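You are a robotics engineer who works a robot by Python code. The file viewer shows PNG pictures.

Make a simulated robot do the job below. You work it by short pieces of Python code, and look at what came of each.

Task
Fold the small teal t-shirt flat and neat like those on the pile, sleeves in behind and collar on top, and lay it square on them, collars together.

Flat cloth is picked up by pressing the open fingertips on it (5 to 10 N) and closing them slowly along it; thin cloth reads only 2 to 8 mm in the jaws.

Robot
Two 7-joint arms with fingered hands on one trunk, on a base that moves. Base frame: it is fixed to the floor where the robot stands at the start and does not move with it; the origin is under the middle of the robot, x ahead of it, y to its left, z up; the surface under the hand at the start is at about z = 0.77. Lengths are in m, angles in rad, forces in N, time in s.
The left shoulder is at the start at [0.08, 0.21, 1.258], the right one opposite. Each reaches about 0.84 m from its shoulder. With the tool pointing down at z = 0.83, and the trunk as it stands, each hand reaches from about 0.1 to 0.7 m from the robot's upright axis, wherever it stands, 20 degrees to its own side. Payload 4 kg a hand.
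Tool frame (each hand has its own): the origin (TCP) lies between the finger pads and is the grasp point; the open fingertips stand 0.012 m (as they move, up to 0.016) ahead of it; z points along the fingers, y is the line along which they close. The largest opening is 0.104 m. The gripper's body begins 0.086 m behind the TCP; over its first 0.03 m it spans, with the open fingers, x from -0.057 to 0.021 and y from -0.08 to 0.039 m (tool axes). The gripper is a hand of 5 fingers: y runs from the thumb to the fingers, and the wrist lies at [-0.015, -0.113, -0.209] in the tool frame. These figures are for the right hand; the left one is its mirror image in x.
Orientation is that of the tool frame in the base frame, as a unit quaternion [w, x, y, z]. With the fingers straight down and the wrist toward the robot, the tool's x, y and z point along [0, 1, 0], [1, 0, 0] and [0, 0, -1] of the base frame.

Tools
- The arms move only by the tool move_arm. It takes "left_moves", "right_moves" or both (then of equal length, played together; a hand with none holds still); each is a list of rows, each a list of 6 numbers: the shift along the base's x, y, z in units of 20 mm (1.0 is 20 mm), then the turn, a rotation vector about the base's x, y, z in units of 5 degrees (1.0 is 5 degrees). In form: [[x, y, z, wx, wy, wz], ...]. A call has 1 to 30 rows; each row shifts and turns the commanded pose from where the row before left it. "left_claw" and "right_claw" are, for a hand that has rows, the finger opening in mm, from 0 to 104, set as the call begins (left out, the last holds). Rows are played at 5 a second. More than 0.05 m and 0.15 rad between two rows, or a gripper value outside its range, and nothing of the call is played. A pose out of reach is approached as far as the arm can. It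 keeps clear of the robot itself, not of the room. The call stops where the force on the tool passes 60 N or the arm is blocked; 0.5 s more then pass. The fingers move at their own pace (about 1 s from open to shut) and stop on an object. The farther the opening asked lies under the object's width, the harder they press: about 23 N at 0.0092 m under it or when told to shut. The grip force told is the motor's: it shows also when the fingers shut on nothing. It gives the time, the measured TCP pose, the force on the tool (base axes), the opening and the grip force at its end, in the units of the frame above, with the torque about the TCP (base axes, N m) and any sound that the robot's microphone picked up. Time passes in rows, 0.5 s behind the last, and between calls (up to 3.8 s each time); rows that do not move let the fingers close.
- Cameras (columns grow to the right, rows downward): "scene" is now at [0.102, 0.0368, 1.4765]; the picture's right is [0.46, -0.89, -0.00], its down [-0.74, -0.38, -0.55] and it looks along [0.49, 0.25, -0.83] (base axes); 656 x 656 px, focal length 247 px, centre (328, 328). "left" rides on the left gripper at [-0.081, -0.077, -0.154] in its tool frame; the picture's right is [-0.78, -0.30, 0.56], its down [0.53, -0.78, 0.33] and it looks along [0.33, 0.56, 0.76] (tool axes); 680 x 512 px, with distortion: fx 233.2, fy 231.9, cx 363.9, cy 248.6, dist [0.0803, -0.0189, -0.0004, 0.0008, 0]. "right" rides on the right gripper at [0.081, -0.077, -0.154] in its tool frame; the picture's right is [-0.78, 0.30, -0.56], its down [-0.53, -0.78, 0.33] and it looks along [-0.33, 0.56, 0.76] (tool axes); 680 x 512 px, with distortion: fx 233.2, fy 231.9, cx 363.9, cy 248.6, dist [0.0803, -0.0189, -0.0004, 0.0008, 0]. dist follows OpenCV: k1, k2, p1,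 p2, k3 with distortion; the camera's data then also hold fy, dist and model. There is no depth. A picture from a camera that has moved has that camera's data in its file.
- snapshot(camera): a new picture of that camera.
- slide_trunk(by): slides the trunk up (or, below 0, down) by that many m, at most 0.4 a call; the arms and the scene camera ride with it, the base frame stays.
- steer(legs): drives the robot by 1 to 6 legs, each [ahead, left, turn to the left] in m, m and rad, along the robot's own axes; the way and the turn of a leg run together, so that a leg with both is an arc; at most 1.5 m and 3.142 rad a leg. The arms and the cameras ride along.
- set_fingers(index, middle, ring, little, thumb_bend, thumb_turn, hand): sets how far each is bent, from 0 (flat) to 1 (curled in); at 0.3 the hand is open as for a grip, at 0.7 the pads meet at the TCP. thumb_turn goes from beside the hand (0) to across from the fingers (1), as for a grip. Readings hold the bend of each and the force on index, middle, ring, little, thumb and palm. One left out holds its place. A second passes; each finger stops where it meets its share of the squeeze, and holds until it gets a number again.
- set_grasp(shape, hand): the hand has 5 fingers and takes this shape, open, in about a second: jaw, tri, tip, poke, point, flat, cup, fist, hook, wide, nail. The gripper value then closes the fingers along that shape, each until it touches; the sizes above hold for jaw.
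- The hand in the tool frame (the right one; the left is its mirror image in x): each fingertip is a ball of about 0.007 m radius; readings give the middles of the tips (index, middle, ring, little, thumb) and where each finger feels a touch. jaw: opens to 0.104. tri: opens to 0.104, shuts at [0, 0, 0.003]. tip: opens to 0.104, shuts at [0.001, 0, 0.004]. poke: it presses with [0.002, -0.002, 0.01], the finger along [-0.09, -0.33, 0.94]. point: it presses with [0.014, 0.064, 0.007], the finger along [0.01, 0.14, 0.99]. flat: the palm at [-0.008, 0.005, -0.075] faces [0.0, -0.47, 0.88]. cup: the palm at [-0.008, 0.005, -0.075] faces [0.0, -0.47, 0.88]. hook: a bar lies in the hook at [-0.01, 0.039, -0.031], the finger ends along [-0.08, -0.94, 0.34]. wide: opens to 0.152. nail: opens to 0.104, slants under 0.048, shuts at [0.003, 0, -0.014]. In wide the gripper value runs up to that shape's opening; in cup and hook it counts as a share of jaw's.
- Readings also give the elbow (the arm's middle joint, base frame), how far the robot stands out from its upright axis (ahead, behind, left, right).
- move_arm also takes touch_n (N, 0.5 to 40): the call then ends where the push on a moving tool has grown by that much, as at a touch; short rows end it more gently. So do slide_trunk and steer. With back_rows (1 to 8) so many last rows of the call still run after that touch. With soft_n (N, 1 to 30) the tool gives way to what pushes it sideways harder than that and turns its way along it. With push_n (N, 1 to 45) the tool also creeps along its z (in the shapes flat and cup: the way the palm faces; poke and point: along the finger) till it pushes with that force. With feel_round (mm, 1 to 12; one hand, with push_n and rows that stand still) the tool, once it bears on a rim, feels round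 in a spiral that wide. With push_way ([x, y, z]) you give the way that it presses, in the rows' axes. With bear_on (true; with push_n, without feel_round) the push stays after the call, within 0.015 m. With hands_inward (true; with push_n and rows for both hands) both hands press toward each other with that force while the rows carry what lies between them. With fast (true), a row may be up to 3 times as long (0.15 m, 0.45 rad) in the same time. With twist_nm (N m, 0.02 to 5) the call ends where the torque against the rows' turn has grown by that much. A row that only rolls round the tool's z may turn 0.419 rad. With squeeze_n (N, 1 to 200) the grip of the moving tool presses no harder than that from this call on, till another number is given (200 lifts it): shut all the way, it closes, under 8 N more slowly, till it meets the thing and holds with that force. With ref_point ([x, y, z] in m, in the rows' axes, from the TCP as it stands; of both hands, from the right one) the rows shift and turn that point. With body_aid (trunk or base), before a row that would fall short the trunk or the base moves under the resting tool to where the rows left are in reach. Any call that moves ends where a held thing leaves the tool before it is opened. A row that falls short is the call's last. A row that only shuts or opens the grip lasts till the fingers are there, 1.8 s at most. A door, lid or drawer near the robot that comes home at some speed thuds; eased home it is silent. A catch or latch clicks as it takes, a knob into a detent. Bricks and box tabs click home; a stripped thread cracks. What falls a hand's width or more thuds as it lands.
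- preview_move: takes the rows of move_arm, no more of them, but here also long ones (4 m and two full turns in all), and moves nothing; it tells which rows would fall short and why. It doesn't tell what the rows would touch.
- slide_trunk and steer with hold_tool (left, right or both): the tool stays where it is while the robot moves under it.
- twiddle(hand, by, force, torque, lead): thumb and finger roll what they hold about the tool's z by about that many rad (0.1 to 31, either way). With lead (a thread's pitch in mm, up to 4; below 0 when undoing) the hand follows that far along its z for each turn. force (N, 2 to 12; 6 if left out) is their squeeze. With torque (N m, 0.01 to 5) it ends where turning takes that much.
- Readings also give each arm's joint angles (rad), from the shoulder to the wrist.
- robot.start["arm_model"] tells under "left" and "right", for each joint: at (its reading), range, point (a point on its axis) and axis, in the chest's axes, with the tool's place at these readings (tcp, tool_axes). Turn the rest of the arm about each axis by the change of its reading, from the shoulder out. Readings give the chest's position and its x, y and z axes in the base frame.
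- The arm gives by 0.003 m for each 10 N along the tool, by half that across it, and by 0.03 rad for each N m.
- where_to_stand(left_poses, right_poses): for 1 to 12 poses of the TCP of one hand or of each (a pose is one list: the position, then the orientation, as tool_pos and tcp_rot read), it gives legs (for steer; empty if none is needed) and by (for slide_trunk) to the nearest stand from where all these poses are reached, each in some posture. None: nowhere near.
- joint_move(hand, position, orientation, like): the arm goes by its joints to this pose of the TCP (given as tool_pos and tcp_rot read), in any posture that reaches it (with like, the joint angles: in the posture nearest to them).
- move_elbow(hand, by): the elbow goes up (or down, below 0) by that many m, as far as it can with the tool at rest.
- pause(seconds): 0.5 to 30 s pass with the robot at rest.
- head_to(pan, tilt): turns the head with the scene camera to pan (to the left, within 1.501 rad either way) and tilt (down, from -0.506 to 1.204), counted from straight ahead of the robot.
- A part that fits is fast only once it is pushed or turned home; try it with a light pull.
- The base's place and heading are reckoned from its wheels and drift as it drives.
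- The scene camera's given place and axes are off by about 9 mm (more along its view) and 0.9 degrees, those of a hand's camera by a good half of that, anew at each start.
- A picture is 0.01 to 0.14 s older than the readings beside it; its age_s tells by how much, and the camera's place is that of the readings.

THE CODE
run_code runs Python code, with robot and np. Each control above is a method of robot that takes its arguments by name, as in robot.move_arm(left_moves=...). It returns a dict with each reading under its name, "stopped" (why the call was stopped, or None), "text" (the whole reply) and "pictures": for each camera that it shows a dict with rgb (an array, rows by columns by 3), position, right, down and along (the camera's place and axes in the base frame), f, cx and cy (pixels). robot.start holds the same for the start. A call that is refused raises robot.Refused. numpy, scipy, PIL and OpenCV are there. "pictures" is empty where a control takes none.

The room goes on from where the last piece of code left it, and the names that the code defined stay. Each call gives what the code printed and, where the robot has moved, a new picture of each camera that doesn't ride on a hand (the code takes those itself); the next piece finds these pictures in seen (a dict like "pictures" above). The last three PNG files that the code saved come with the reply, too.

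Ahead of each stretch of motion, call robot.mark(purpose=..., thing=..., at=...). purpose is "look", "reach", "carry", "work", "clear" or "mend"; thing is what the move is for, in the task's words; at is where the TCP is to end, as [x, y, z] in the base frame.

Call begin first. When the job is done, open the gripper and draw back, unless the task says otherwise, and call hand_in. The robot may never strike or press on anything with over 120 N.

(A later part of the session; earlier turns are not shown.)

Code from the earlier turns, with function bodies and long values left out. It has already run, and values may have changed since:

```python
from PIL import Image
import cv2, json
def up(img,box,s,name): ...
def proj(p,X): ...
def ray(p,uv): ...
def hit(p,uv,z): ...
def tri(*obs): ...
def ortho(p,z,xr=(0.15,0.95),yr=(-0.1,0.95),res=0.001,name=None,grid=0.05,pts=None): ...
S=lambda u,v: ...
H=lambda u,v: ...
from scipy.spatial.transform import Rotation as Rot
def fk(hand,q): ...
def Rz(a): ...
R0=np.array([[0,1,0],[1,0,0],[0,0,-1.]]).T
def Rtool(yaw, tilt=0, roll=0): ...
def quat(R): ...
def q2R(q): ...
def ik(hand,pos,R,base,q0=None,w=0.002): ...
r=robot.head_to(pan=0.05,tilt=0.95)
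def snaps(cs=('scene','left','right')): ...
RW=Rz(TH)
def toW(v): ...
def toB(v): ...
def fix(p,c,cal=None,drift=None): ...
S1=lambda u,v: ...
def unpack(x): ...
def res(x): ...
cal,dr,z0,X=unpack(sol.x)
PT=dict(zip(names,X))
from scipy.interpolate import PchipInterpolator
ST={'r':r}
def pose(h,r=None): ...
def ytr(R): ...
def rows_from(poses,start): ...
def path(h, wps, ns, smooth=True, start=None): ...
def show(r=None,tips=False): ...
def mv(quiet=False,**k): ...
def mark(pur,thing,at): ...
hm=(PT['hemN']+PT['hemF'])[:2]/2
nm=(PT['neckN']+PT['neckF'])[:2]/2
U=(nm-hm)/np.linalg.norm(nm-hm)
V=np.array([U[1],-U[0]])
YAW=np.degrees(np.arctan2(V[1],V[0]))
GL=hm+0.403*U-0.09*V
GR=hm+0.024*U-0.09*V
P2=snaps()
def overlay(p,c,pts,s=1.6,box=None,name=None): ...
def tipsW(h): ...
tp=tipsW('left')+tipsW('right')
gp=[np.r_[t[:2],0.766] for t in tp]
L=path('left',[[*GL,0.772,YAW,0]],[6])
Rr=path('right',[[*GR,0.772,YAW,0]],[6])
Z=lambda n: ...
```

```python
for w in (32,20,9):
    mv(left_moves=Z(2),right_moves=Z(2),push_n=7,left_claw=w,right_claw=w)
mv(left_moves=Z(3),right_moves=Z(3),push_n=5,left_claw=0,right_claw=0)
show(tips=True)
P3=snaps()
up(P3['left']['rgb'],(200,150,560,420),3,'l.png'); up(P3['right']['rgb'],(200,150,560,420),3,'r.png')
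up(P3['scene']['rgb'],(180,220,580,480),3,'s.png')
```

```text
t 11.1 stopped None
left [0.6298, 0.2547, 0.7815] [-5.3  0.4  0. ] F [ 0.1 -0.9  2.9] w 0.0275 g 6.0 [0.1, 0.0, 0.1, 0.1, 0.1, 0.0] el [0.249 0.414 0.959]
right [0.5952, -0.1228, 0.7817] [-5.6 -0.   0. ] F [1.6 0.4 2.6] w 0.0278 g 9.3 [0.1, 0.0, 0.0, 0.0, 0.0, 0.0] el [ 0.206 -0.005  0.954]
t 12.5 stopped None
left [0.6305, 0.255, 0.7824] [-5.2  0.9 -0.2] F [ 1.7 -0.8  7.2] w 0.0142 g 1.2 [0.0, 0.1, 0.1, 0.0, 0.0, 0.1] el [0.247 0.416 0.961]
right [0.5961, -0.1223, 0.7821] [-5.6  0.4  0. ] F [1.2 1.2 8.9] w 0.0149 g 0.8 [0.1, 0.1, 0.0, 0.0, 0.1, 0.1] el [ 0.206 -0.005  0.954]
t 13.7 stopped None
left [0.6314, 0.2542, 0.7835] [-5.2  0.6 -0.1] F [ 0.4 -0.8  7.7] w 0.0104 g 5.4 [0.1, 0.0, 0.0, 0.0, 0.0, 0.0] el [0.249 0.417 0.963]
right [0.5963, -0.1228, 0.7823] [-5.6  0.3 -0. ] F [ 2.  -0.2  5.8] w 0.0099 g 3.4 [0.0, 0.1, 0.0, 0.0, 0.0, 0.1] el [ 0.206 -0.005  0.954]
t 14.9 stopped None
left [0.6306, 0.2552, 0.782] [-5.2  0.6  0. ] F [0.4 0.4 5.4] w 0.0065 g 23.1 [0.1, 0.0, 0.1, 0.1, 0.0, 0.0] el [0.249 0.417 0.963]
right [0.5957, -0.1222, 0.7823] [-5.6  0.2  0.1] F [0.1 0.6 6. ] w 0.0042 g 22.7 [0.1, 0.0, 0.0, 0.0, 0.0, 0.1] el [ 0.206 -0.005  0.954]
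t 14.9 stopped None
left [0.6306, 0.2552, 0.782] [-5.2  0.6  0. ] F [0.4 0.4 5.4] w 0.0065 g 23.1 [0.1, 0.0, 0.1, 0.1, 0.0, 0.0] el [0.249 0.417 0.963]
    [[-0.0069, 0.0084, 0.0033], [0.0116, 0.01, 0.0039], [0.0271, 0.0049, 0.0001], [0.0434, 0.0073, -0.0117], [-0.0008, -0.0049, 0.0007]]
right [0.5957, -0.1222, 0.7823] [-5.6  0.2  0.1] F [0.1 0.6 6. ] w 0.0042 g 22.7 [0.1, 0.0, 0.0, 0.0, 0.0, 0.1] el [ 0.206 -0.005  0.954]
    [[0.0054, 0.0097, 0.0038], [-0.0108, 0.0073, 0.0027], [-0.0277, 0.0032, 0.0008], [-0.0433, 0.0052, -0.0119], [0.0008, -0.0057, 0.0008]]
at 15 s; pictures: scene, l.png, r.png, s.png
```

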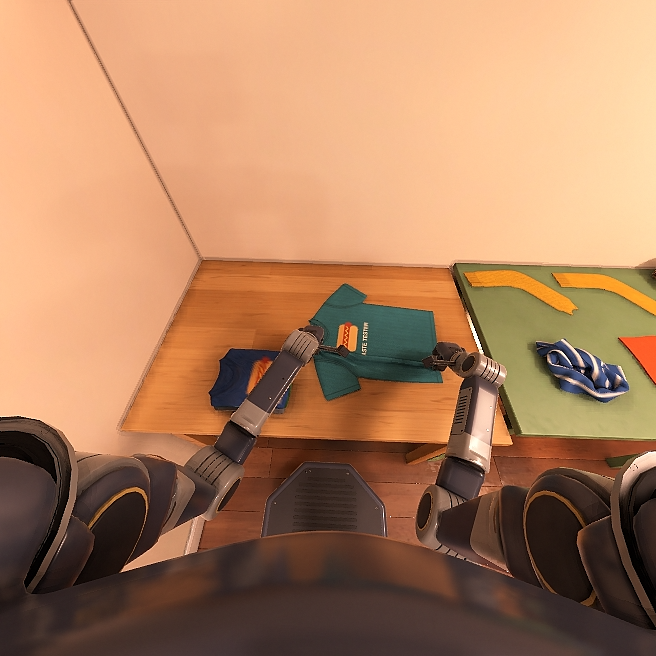

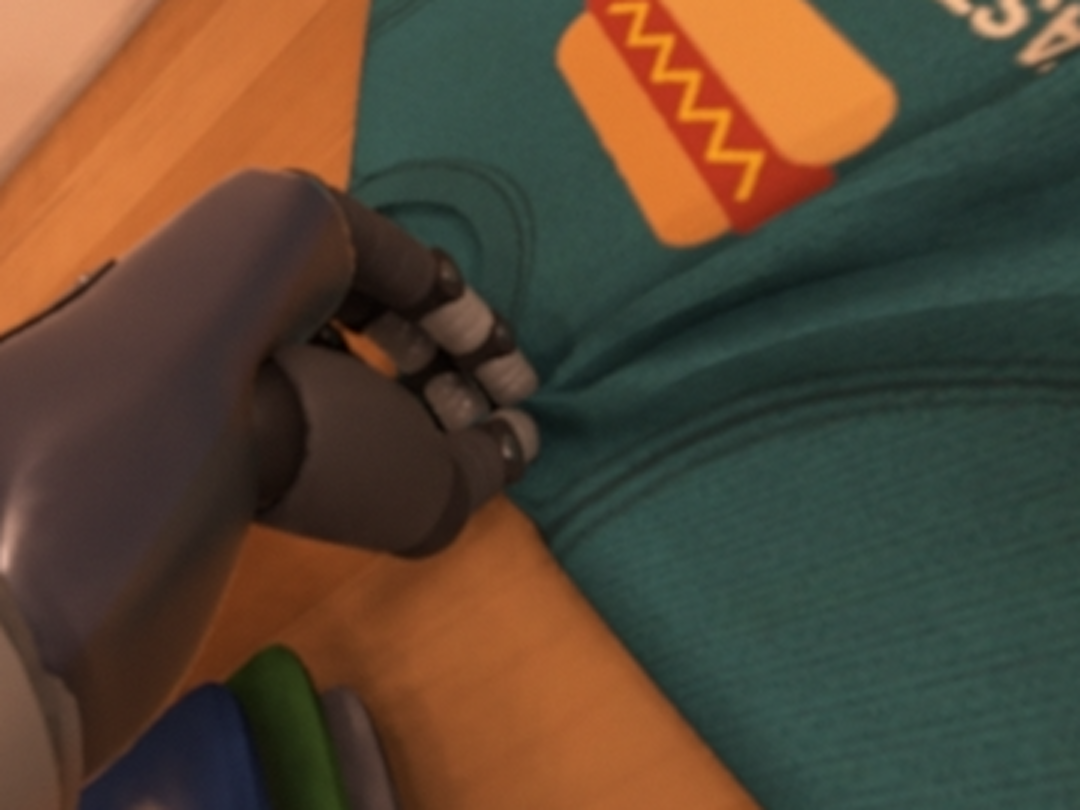

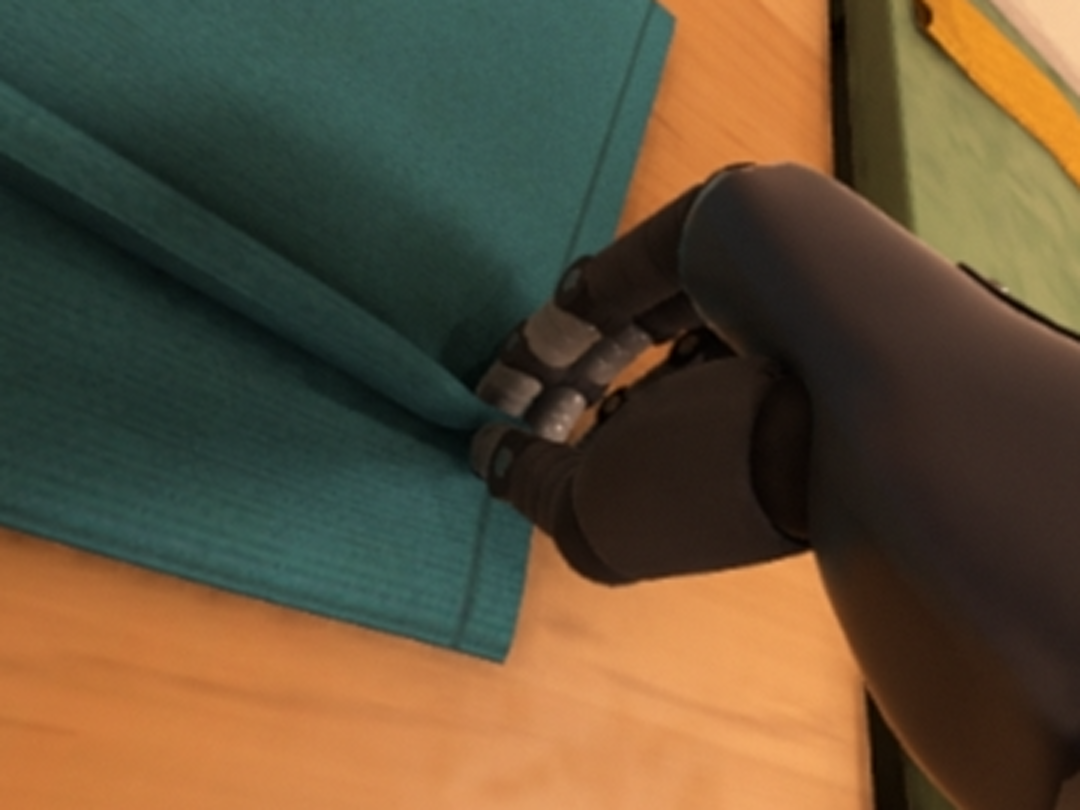

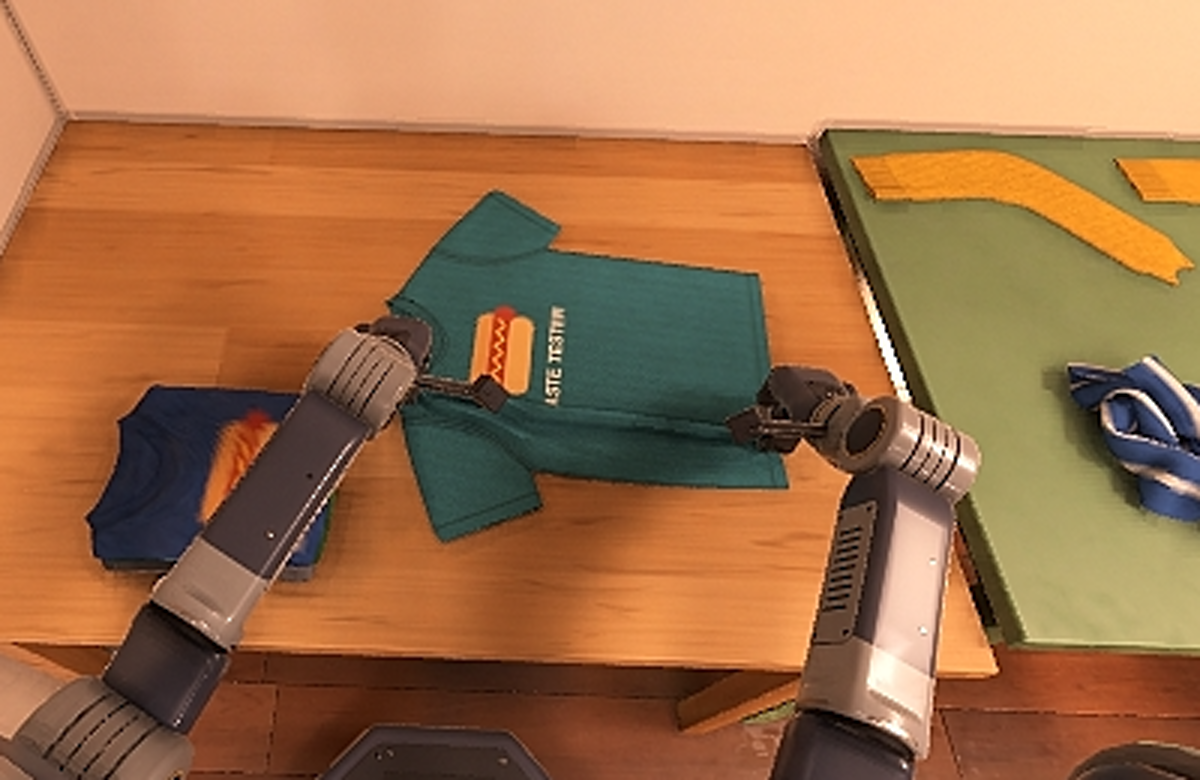

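```python
D=np.linalg.norm(pose('left')[0][:2]-pose('right')[0][:2]); print(D)
def pair(n,t,z,yaw,tilt,d=None):
    d=d or D; u=np.array([-np.sin(np.radians(yaw)),np.cos(np.radians(yaw))])
    return [n+u[0]*d/2,t+u[1]*d/2,z,yaw,tilt],[n-u[0]*d/2,t-u[1]*d/2,z,yaw,tilt]
def both(ws,ns,smooth=True):
    return path('left',[w[0] for w in ws],ns,smooth),path('right',[w[1] for w in ws],ns,smooth)
ws=[pair(0.612,0.064,0.82,-5,1),pair(0.585,0.045,0.98,-2.5,12,D+0.001),pair(0.535,0.032,1.115,0,23,D+0.002),pair(0.52,0.03,1.14,0,25,D+0.002)]
L,Rr=both(ws,[4,8,8,4])
pv=robot.preview_move(left_moves=L,right_moves=Rr)['text']; print(pv)
if pv.startswith('every row'):
    mark("work","teal t-shirt: lift by the near fold line",ws[-1][0])
    mv(left_moves=L,right_moves=Rr)
    P4=snaps()
    up(P4['left']['rgb'],(0,0,680,512),1.6,'l.png'); up(P4['right']['rgb'],(0,0,680,512),1.6,'r.png')
    up(P4['scene']['rgb'],(180,200,580,480),3,'s.png')
```

```text
0.3790589663891358
every row is in reach
left fingertips at the last pose, as now bent (base frame): [[0.447, 0.353, 1.138], [0.443, 0.37, 1.138], [0.433, 0.384, 1.139], [0.426, 0.399, 1.151], [0.432, 0.355, 1.134]]
right fingertips at the last pose, as now bent (base frame): [[0.551, -0.002, 1.137], [0.553, -0.018, 1.137], [0.553, -0.034, 1.138], [0.554, -0.051, 1.15], [0.538, -0.01, 1.133]]
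t 20.9 stopped None
left [0.5194, 0.2208, 1.1358] [-0.4 24.3  0.1] F [ 0.5 -0.5 -0.2] w 0.0042 g 23.2 [0.0, 0.1, 0.1, 0.1, 0.1, 0.1] el [0.338 0.345 0.999]
right [0.518, -0.161, 1.1368] [ 0.1 24.6 -0.2] F [-0.5  0.8 -0.5] w 0.0016 g 23.3 [0.0, 0.0, 0.0, 0.1, 0.0, 0.0] el [ 0.329 -0.082  0.994]
at 21 s; pictures: scene, l.png, r.png, s.png
```

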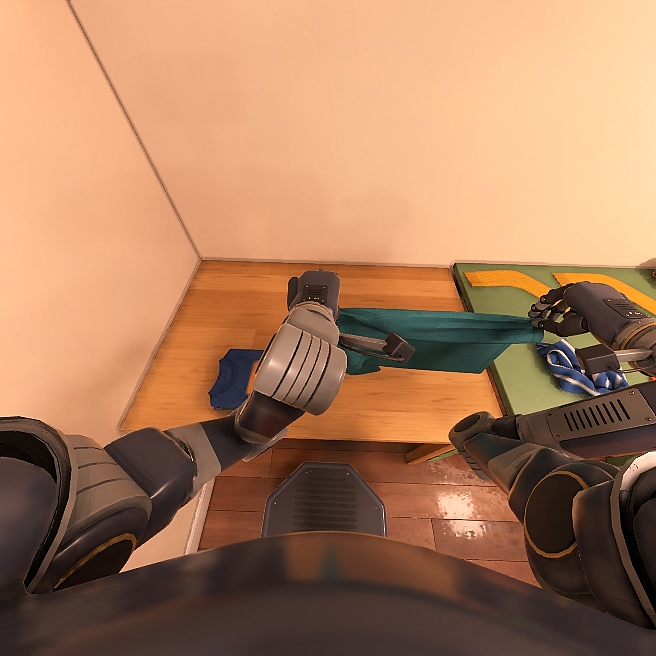

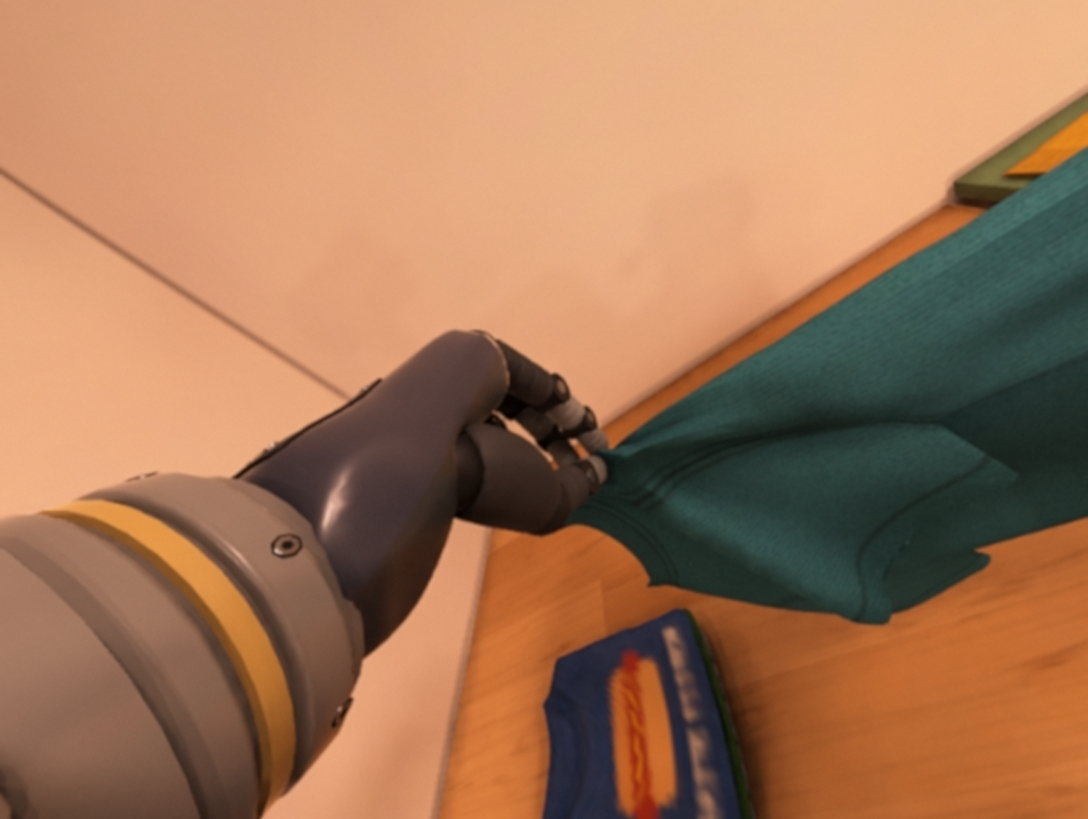

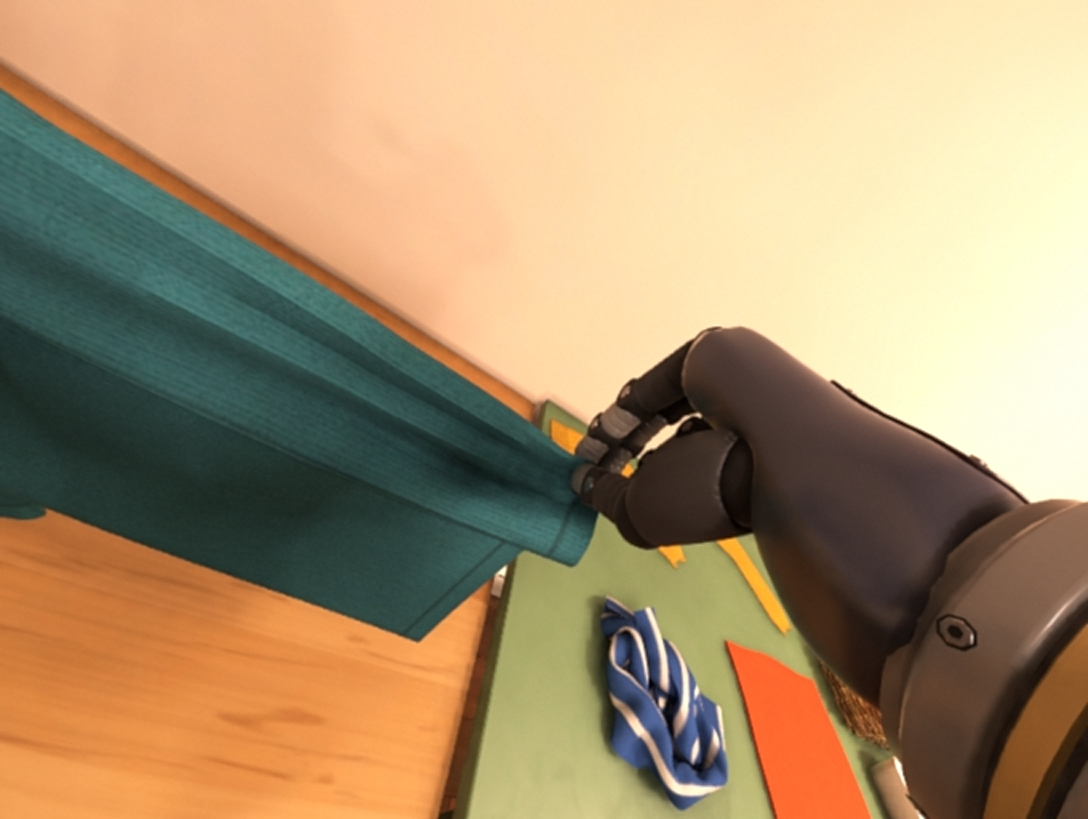

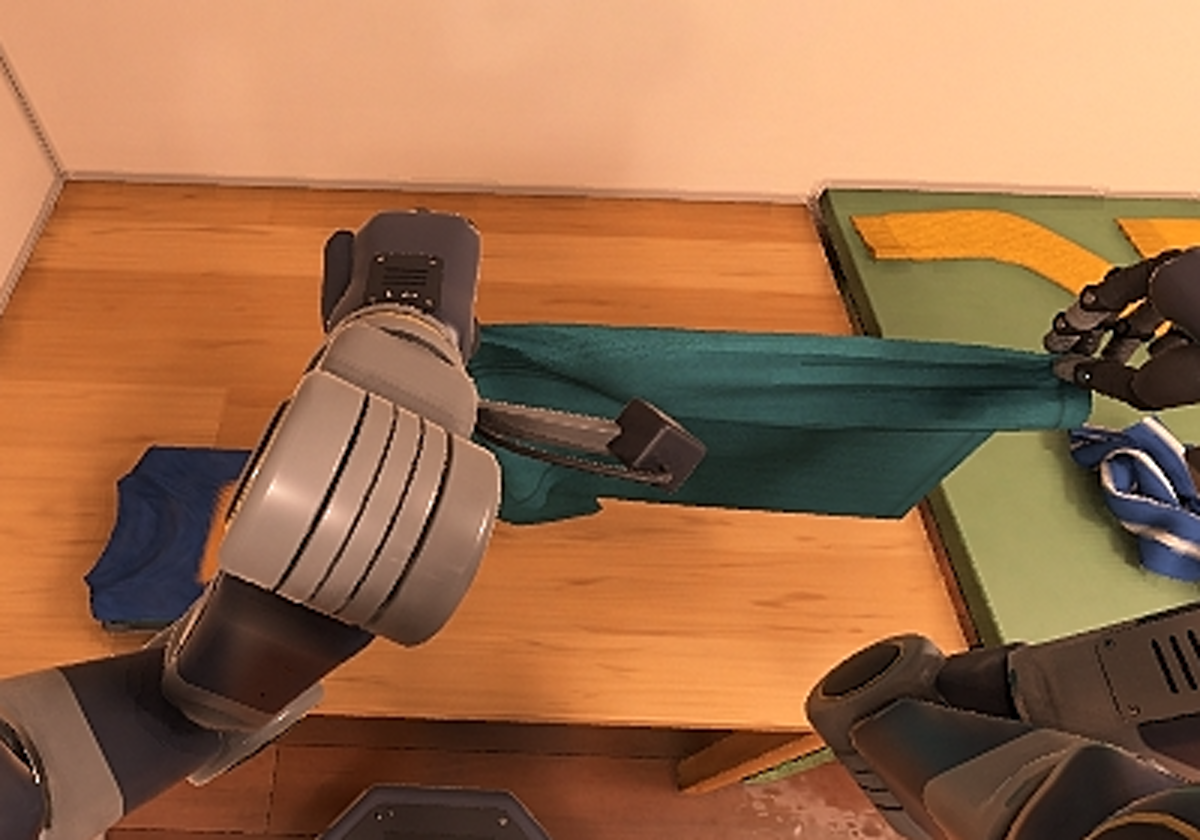

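```python
def SB(box,s): return lambda u,v:(box[0]+(u+.5)/s-.5,box[1]+(v+.5)/s-.5)
S4=SB((180,200),3)
F={c:fix(P4[c],c) for c in P4}
print('hemF',tri((F['right'],H(418,641)),(F['scene'],S4(905,518))))
print('hemN',tri((F['right'],H(576,566)),(F['scene'],S4(1085,427))))
print('slFlo',tri((F['right'],H(46,514)),(F['scene'],S4(602,505)),(F['left'],H(989,558))))
print('slFup?',tri((F['scene'],S4(510,524)),(F['left'],H(888,622))))
def hitn(p,uv,n):
    d=ray(p,uv); return p['position']+d*(n-p['position'][0])/d[0]
for nm_,uv in [('slNlo',(1018,478)),('slNup',(860,620)),('neckF',(648,585)),('pitN',(940,423))]:
    print(nm_,[hitn(F['left'],H(*uv),n) for n in (0.50,0.52)])
def orthoV(p,n,tr=(-0.25,0.35),zr=(0.74,1.2),res=0.0006,name=None):
    zs=np.arange(zr[1],zr[0],-res); ts=np.arange(tr[1],tr[0],-res)
    Zg,Tg=np.meshgrid(zs,ts,indexing='ij')
    uv=proj(p,np.stack([np.full_like(Zg,n),Tg,Zg],-1)).astype(np.float32)
    im=cv2.remap(p['rgb'],uv[...,0],uv[...,1],cv2.INTER_CUBIC)
    for z in np.arange(0.75,zr[1],0.05):
        r_=int((zr[1]-z)/res); cv2.line(im,(0,r_),(im.shape[1],r_),(200,200,200),1); cv2.putText(im,'%.2f'%z,(2,r_-2),0,0.4,(0,0,0),1)
    for t in np.arange(-0.2,tr[1],0.05):
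        c_=int((tr[1]-t)/res); cv2.line(im,(c_,0),(c_,im.shape[0]),(200,200,200),1); cv2.putText(im,'%.2f'%t,(c_+2,12),0,0.4,(0,0,0),1)
    Image.fromarray(im).save(name)
def br(img,g=0.6): return (255*(img/255.)**g).astype(np.uint8)
up(br(P4['left']['rgb']),(340,180,680,420),3.5,'l.png')
up(br(P4['right']['rgb']),(0,30,420,420),2.6,'r.png')
```

```text
hemF (array([ 0.513, -0.176,  0.914]), [0.001742959958822659, 0.0017429599588226262])
hemN (array([ 0.476, -0.166,  1.118]), [0.0008338975008863102, 0.0008338975008863481])
slFlo (array([0.543, 0.065, 0.851]), [0.0008548668115186721, 0.0015504614232206525, 0.0014310488305519762])
slFup? (array([0.531, 0.149, 0.826]), [0.0011281141180650412, 0.0011281141180649705])
slNlo [array([0.5  , 0.064, 1.018]), array([0.52 , 0.052, 0.98 ])]
slNup [array([0.5  , 0.16 , 0.929]), array([0.52 , 0.164, 0.875])]
neckF [array([0.5  , 0.24 , 1.052]), array([0.52 , 0.258, 1.019])]
pitN [array([0.5  , 0.083, 1.076]), array([0.52 , 0.074, 1.048])]
at 21 s; pictures: l.png, r.png
```

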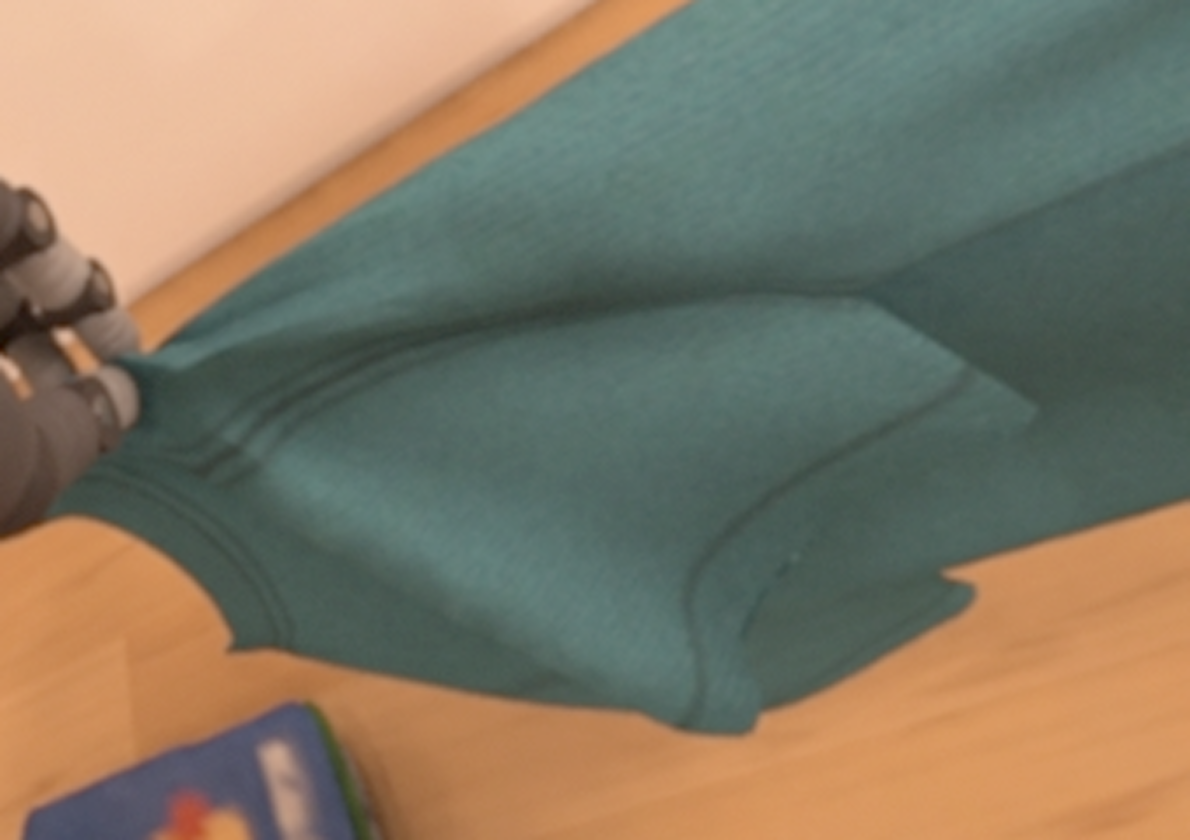

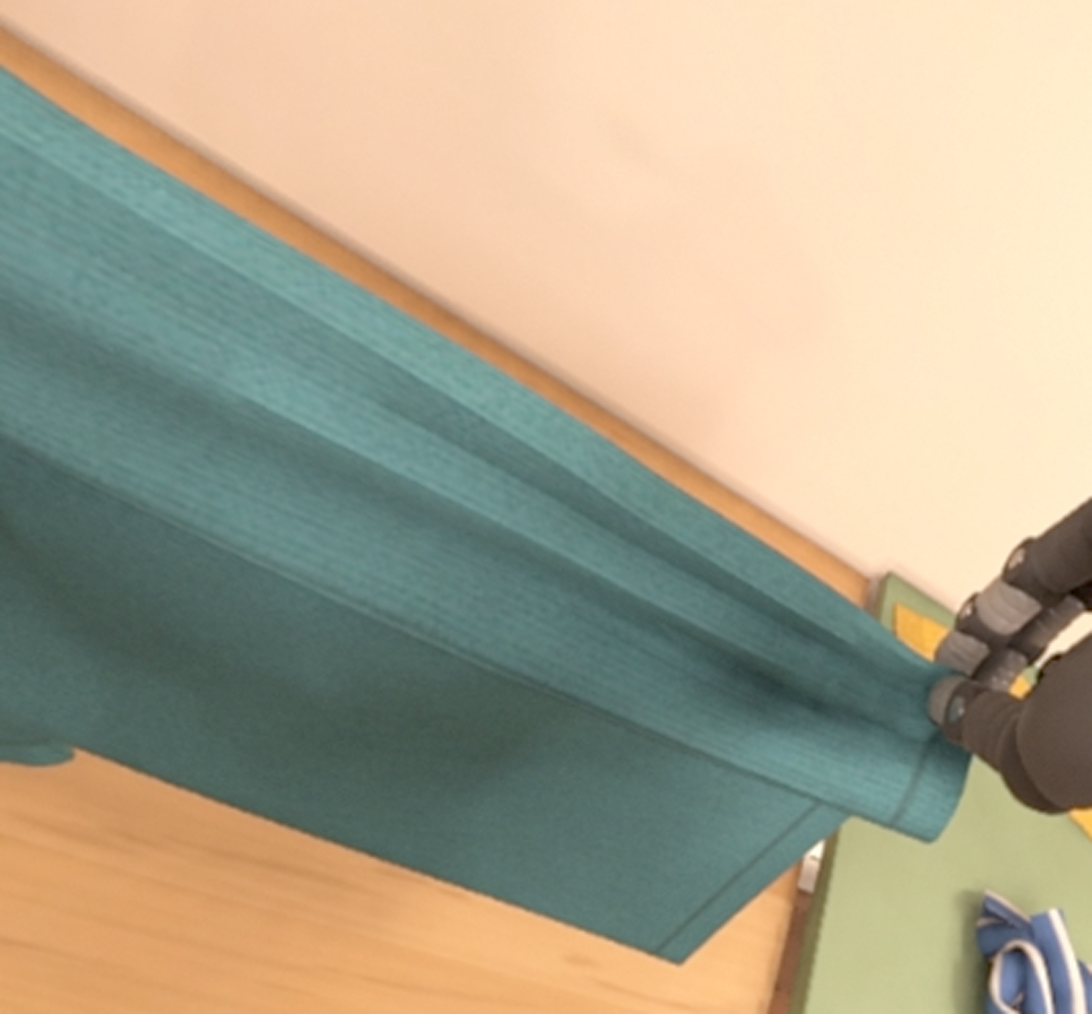

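```python
R2=SB((0,30),2.6); L2=SB((340,180),3.5)
def curve_tri(pa,ca,pb,cb):
    cb=np.array(cb,float); tt=np.linspace(0,len(cb)-1,400)
    cbi=np.stack([np.interp(tt,np.arange(len(cb)),cb[:,j]) for j in (0,1)],1)
    for uv in ca:
        best=min((tri((pa,uv),(pb,q)) for q in cbi[::2]),key=lambda o:o[1][0])
        print(best[0],round(best[1][0],4))
up(br(P4['scene']['rgb']),(320,290,560,390),5,'s.png')
print('flap edge')
curve_tri(F['right'],[R2(*q) for q in [(930,840),(820,800),(600,710),(400,625),(200,535),(10,440)]],F['scene'],[S4(*q) for q in [(1090,428),(990,431),(850,430),(700,424),(600,415)]])
print('ridge')
curve_tri(F['right'],[R2(*q) for q in [(900,638),(700,497),(500,370),(300,245),(100,130)]],F['scene'],[S4(*q) for q in [(1050,355),(950,345),(850,337),(700,332),(560,324),(480,326)]])
```

```text
flap edge
[ 0.465 -0.154  1.132] 0.0004
[ 0.463 -0.125  1.132] 0.0
[ 0.456 -0.079  1.138] 0.0
[ 0.451 -0.051  1.144] 0.0
[ 0.443 -0.034  1.155] 0.0
[ 0.436 -0.025  1.167] 0.0
ridge
[ 0.507 -0.131  1.145] 0.0001
[ 0.509 -0.071  1.148] 0.0001
[ 0.513 -0.026  1.146] 0.0002
[0.513 0.009 1.146] 0.0001
[0.516 0.04  1.142] 0.0001
at 21 s; pictures: s.png
```

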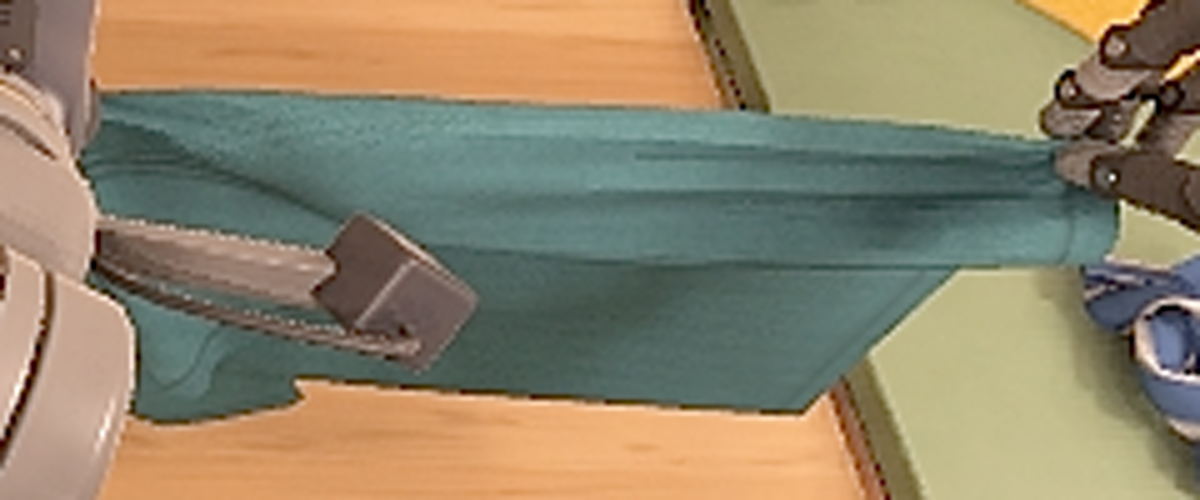

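```python
def pair2(n,t,z,yaw,tl,tr,d=None,dz=0):
    a,b=pair(n,t,z,yaw,tl,d); b[4]=tr; b[2]+=dz; return a,b
D2=D+0.002
ws=[pair2(0.452,0.03,1.098,-7,22,28,D2),pair2(0.462,0.03,1.078,-7,22,29,D2),pair2(0.555,0.02,0.995,-7,28,42,D2),pair2(0.652,0.012,0.912,-7,33,55,D2)]
L,Rr=both(ws,[7,3,8,9])
pv=robot.preview_move(left_moves=L,right_moves=Rr)['text']; print(pv)
if pv.startswith('every row'):
    mark("work","teal t-shirt: lay the far sleeve and side under",ws[-1][0])
    mv(left_moves=L,right_moves=Rr)
    P5=snaps()
    up(br(P5['left']['rgb'],.75),(0,0,680,512),1.6,'l.png'); up(br(P5['right']['rgb'],.75),(0,0,680,512),1.6,'r.png')
    up(br(P5['scene']['rgb'],.75),(240,270,540,470),4,'s.png')
```

```text
right hand would fall short: row 7 (row 7: the arm would meet the robot's body; short by 0.004 m and 0.0 rad; another posture of the arm reaches the last pose; with body_aid the robot looks for a place from which the rows are in reach)
left fingertips at the last pose, as now bent (base frame): [[0.603, 0.375, 0.915], [0.6, 0.394, 0.915], [0.589, 0.409, 0.915], [0.582, 0.424, 0.926], [0.589, 0.38, 0.91]]
right fingertips at the last pose, as now bent (base frame): [[0.661, 0.012, 0.917], [0.662, -0.003, 0.916], [0.659, -0.02, 0.913], [0.653, -0.037, 0.922], [0.652, 0.006, 0.906]]
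at 21 s; pictures: scene
```

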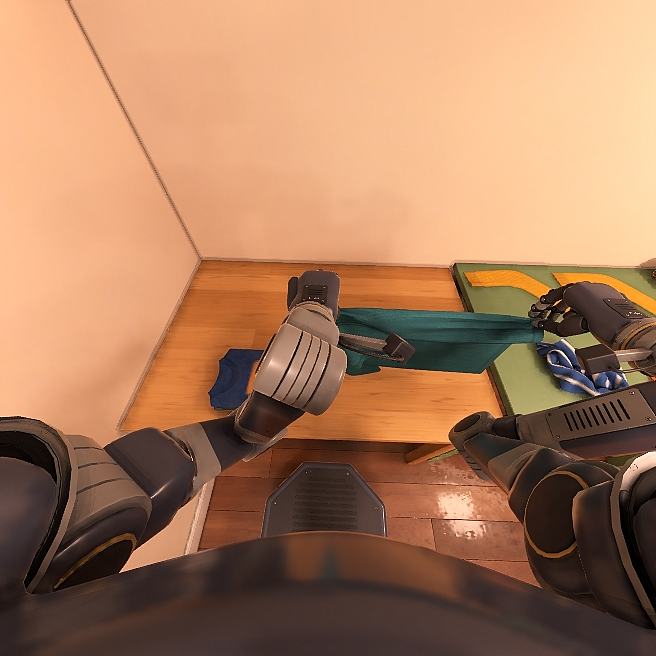

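```python
ws=[pair2(0.463,0.03,1.098,-2.5,22,24,D2),pair2(0.472,0.03,1.078,-3,22,25,D2),pair2(0.56,0.02,0.995,-6,28,40,D2),pair2(0.655,0.012,0.912,-7,33,55,D2)]
L,Rr=both(ws,[6,3,8,9])
pv=robot.preview_move(left_moves=L,right_moves=Rr)['text']; print(pv)
if pv.startswith('every row'):
    mark("work","teal t-shirt: lay the far sleeve and side under",ws[-1][0])
    mv(left_moves=L,right_moves=Rr)
    P5=snaps()
    up(br(P5['left']['rgb'],.75),(0,0,680,512),1.6,'l.png'); up(br(P5['right']['rgb'],.75),(0,0,680,512),1.6,'r.png')
    up(br(P5['scene']['rgb'],.75),(240,270,540,470),4,'s.png')
```

```text
every row is in reach
left fingertips at the last pose, as now bent (base frame): [[0.606, 0.377, 0.915], [0.603, 0.396, 0.915], [0.592, 0.41, 0.915], [0.585, 0.425, 0.926], [0.591, 0.382, 0.91]]
right fingertips at the last pose, as now bent (base frame): [[0.664, 0.012, 0.917], [0.665, -0.003, 0.916], [0.662, -0.019, 0.913], [0.656, -0.037, 0.922], [0.655, 0.007, 0.906]]
t 27.0 stopped None
left [0.6774, 0.2006, 0.912] [-6.8 32.9 -0. ] F [ 0.1 -0.5  0.3] w 0.0041 g 23.3 [0.0, 0.1, 0.1, 0.0, 0.1, 0.1] el [0.223 0.401 0.961]
right [0.6318, -0.177, 0.9111] [-7.  55.2  0.3] F [-0.4  0.6 -0.2] w 0.0016 g 23.5 [0.0, 0.0, 0.0, 0.0, 0.1, 0.0] el [0.156 0.024 0.962]
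at 27 s; pictures: scene, l.png, r.png, s.png
```

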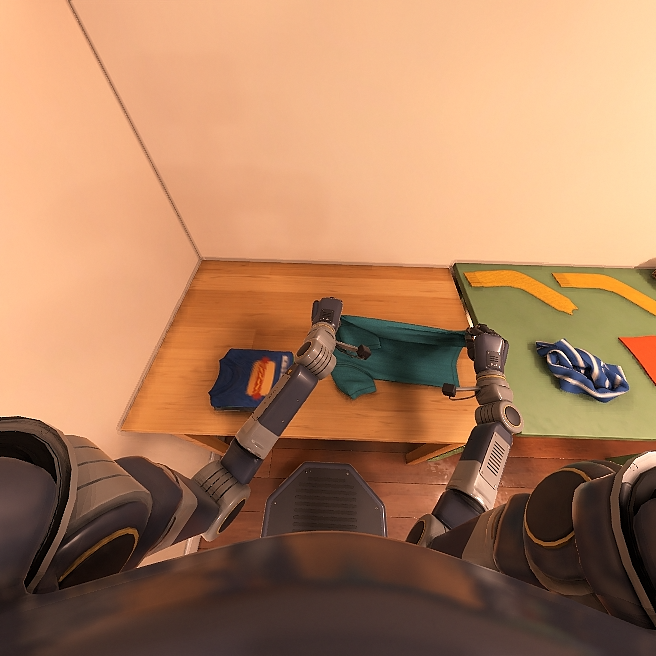

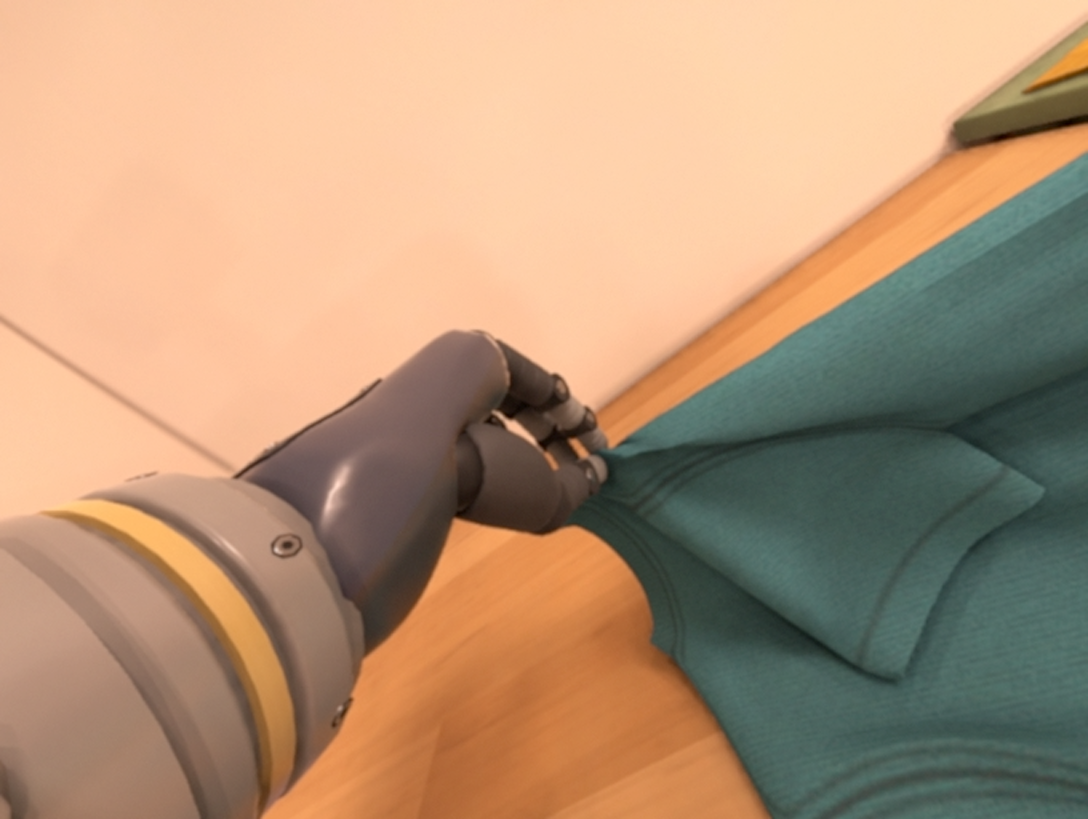

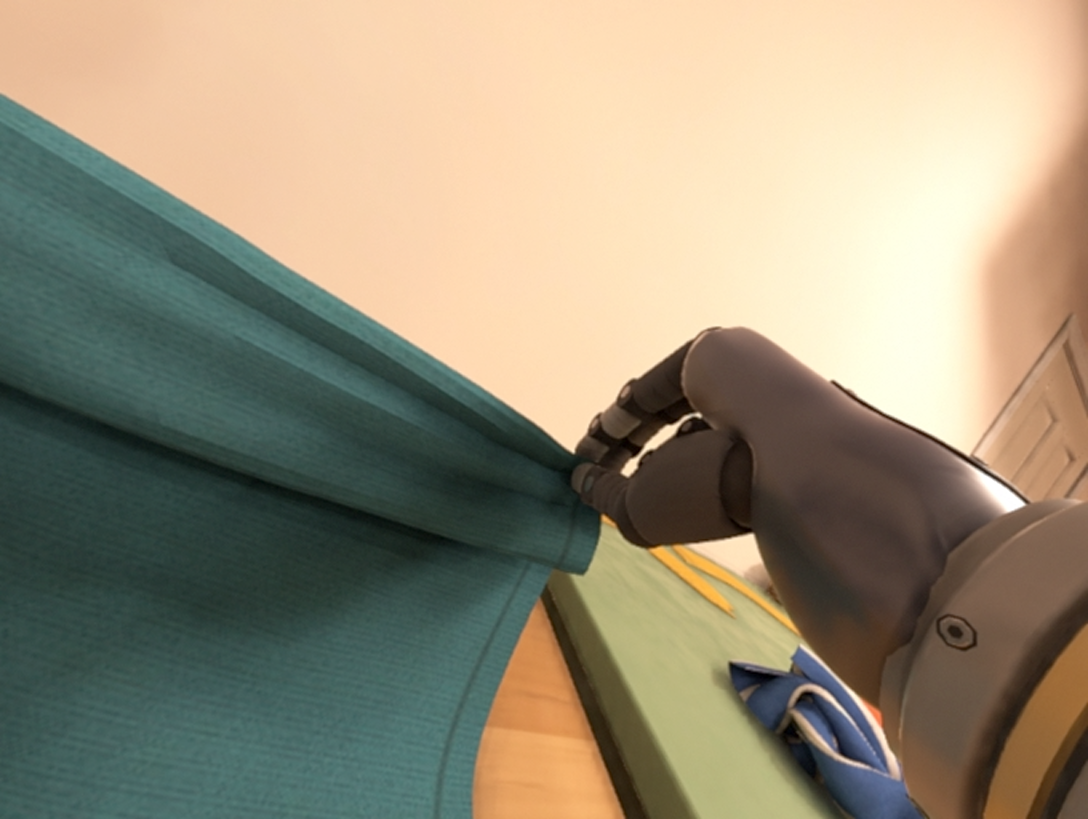

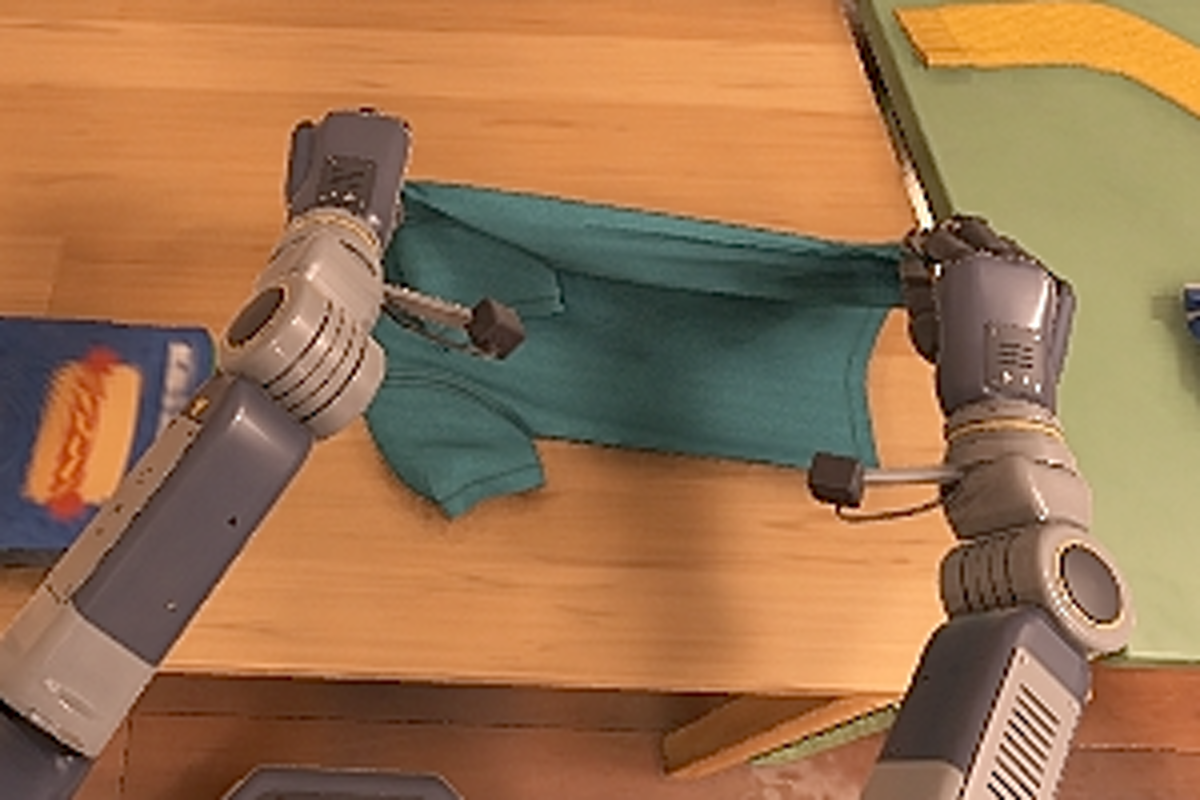

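```python
F={c:fix(P5[c],c) for c in P5}; S5=SB((240,270),4)
ZT=0.769
for nm_,uv in [('hemF',(877,470)),('edge',(800,465)),('pitF',(533,437)),('slFlo',(546,486)),('slFup',(452,520)),('seam',(368,382))]:
    print(nm_,hit(F['scene'],S5(*uv),ZT))
print('slNlo',tri((F['scene'],S5(563,313)),(F['left'],H(1045,490))))
print('pitN',tri((F['scene'],S5(553,268)),(F['left'],H(946,428))))
print('slNup',hit(F['left'],H(899,680),0.775),hit(F['left'],H(899,680),0.785))
print('neckF',hit(F['left'],H(650,641),0.775),hit(F['left'],H(650,641),0.79))
print('hemN',tri((F['scene'],S5(912,308)),(F['right'],H(584,574))),[hit(F['right'],H(584,574),z) for z in (0.86,0.865,0.87,0.88)])
ortho(F['scene'],ZT,xr=(0.35,0.85),yr=(-0.3,0.4),res=0.0007,name='o1.png')
ortho(F['left'],ZT,xr=(0.35,0.85),yr=(-0.3,0.4),res=0.0007,name='o2.png');
```

```text
hemF [ 0.529 -0.188  0.769]
edge [ 0.531 -0.13   0.769]
pitF [0.544 0.072 0.769]
slFlo [0.505 0.065 0.769]
slFup [0.476 0.136 0.769]
seam [0.585 0.201 0.769]
slNlo (array([0.637, 0.049, 0.808]), [0.002952514740502416, 0.0029525147405025463])
pitN (array([0.649, 0.064, 0.85 ]), [0.0009998839317738502, 0.000999883931773836])
slNup [0.617 0.14  0.775] [0.613 0.139 0.785]
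neckF [0.682 0.254 0.775] [0.671 0.246 0.79 ]
hemN (array([ 0.612, -0.19 ,  0.871]), [0.00020060904790460265, 0.00020060904790458736]) [array([ 0.635, -0.211,  0.86 ]), array([ 0.625, -0.202,  0.865]), array([ 0.614, -0.192,  0.87 ]), array([ 0.592, -0.173,  0.88 ])]
at 27 s; pictures: o1.png, o2.png
```

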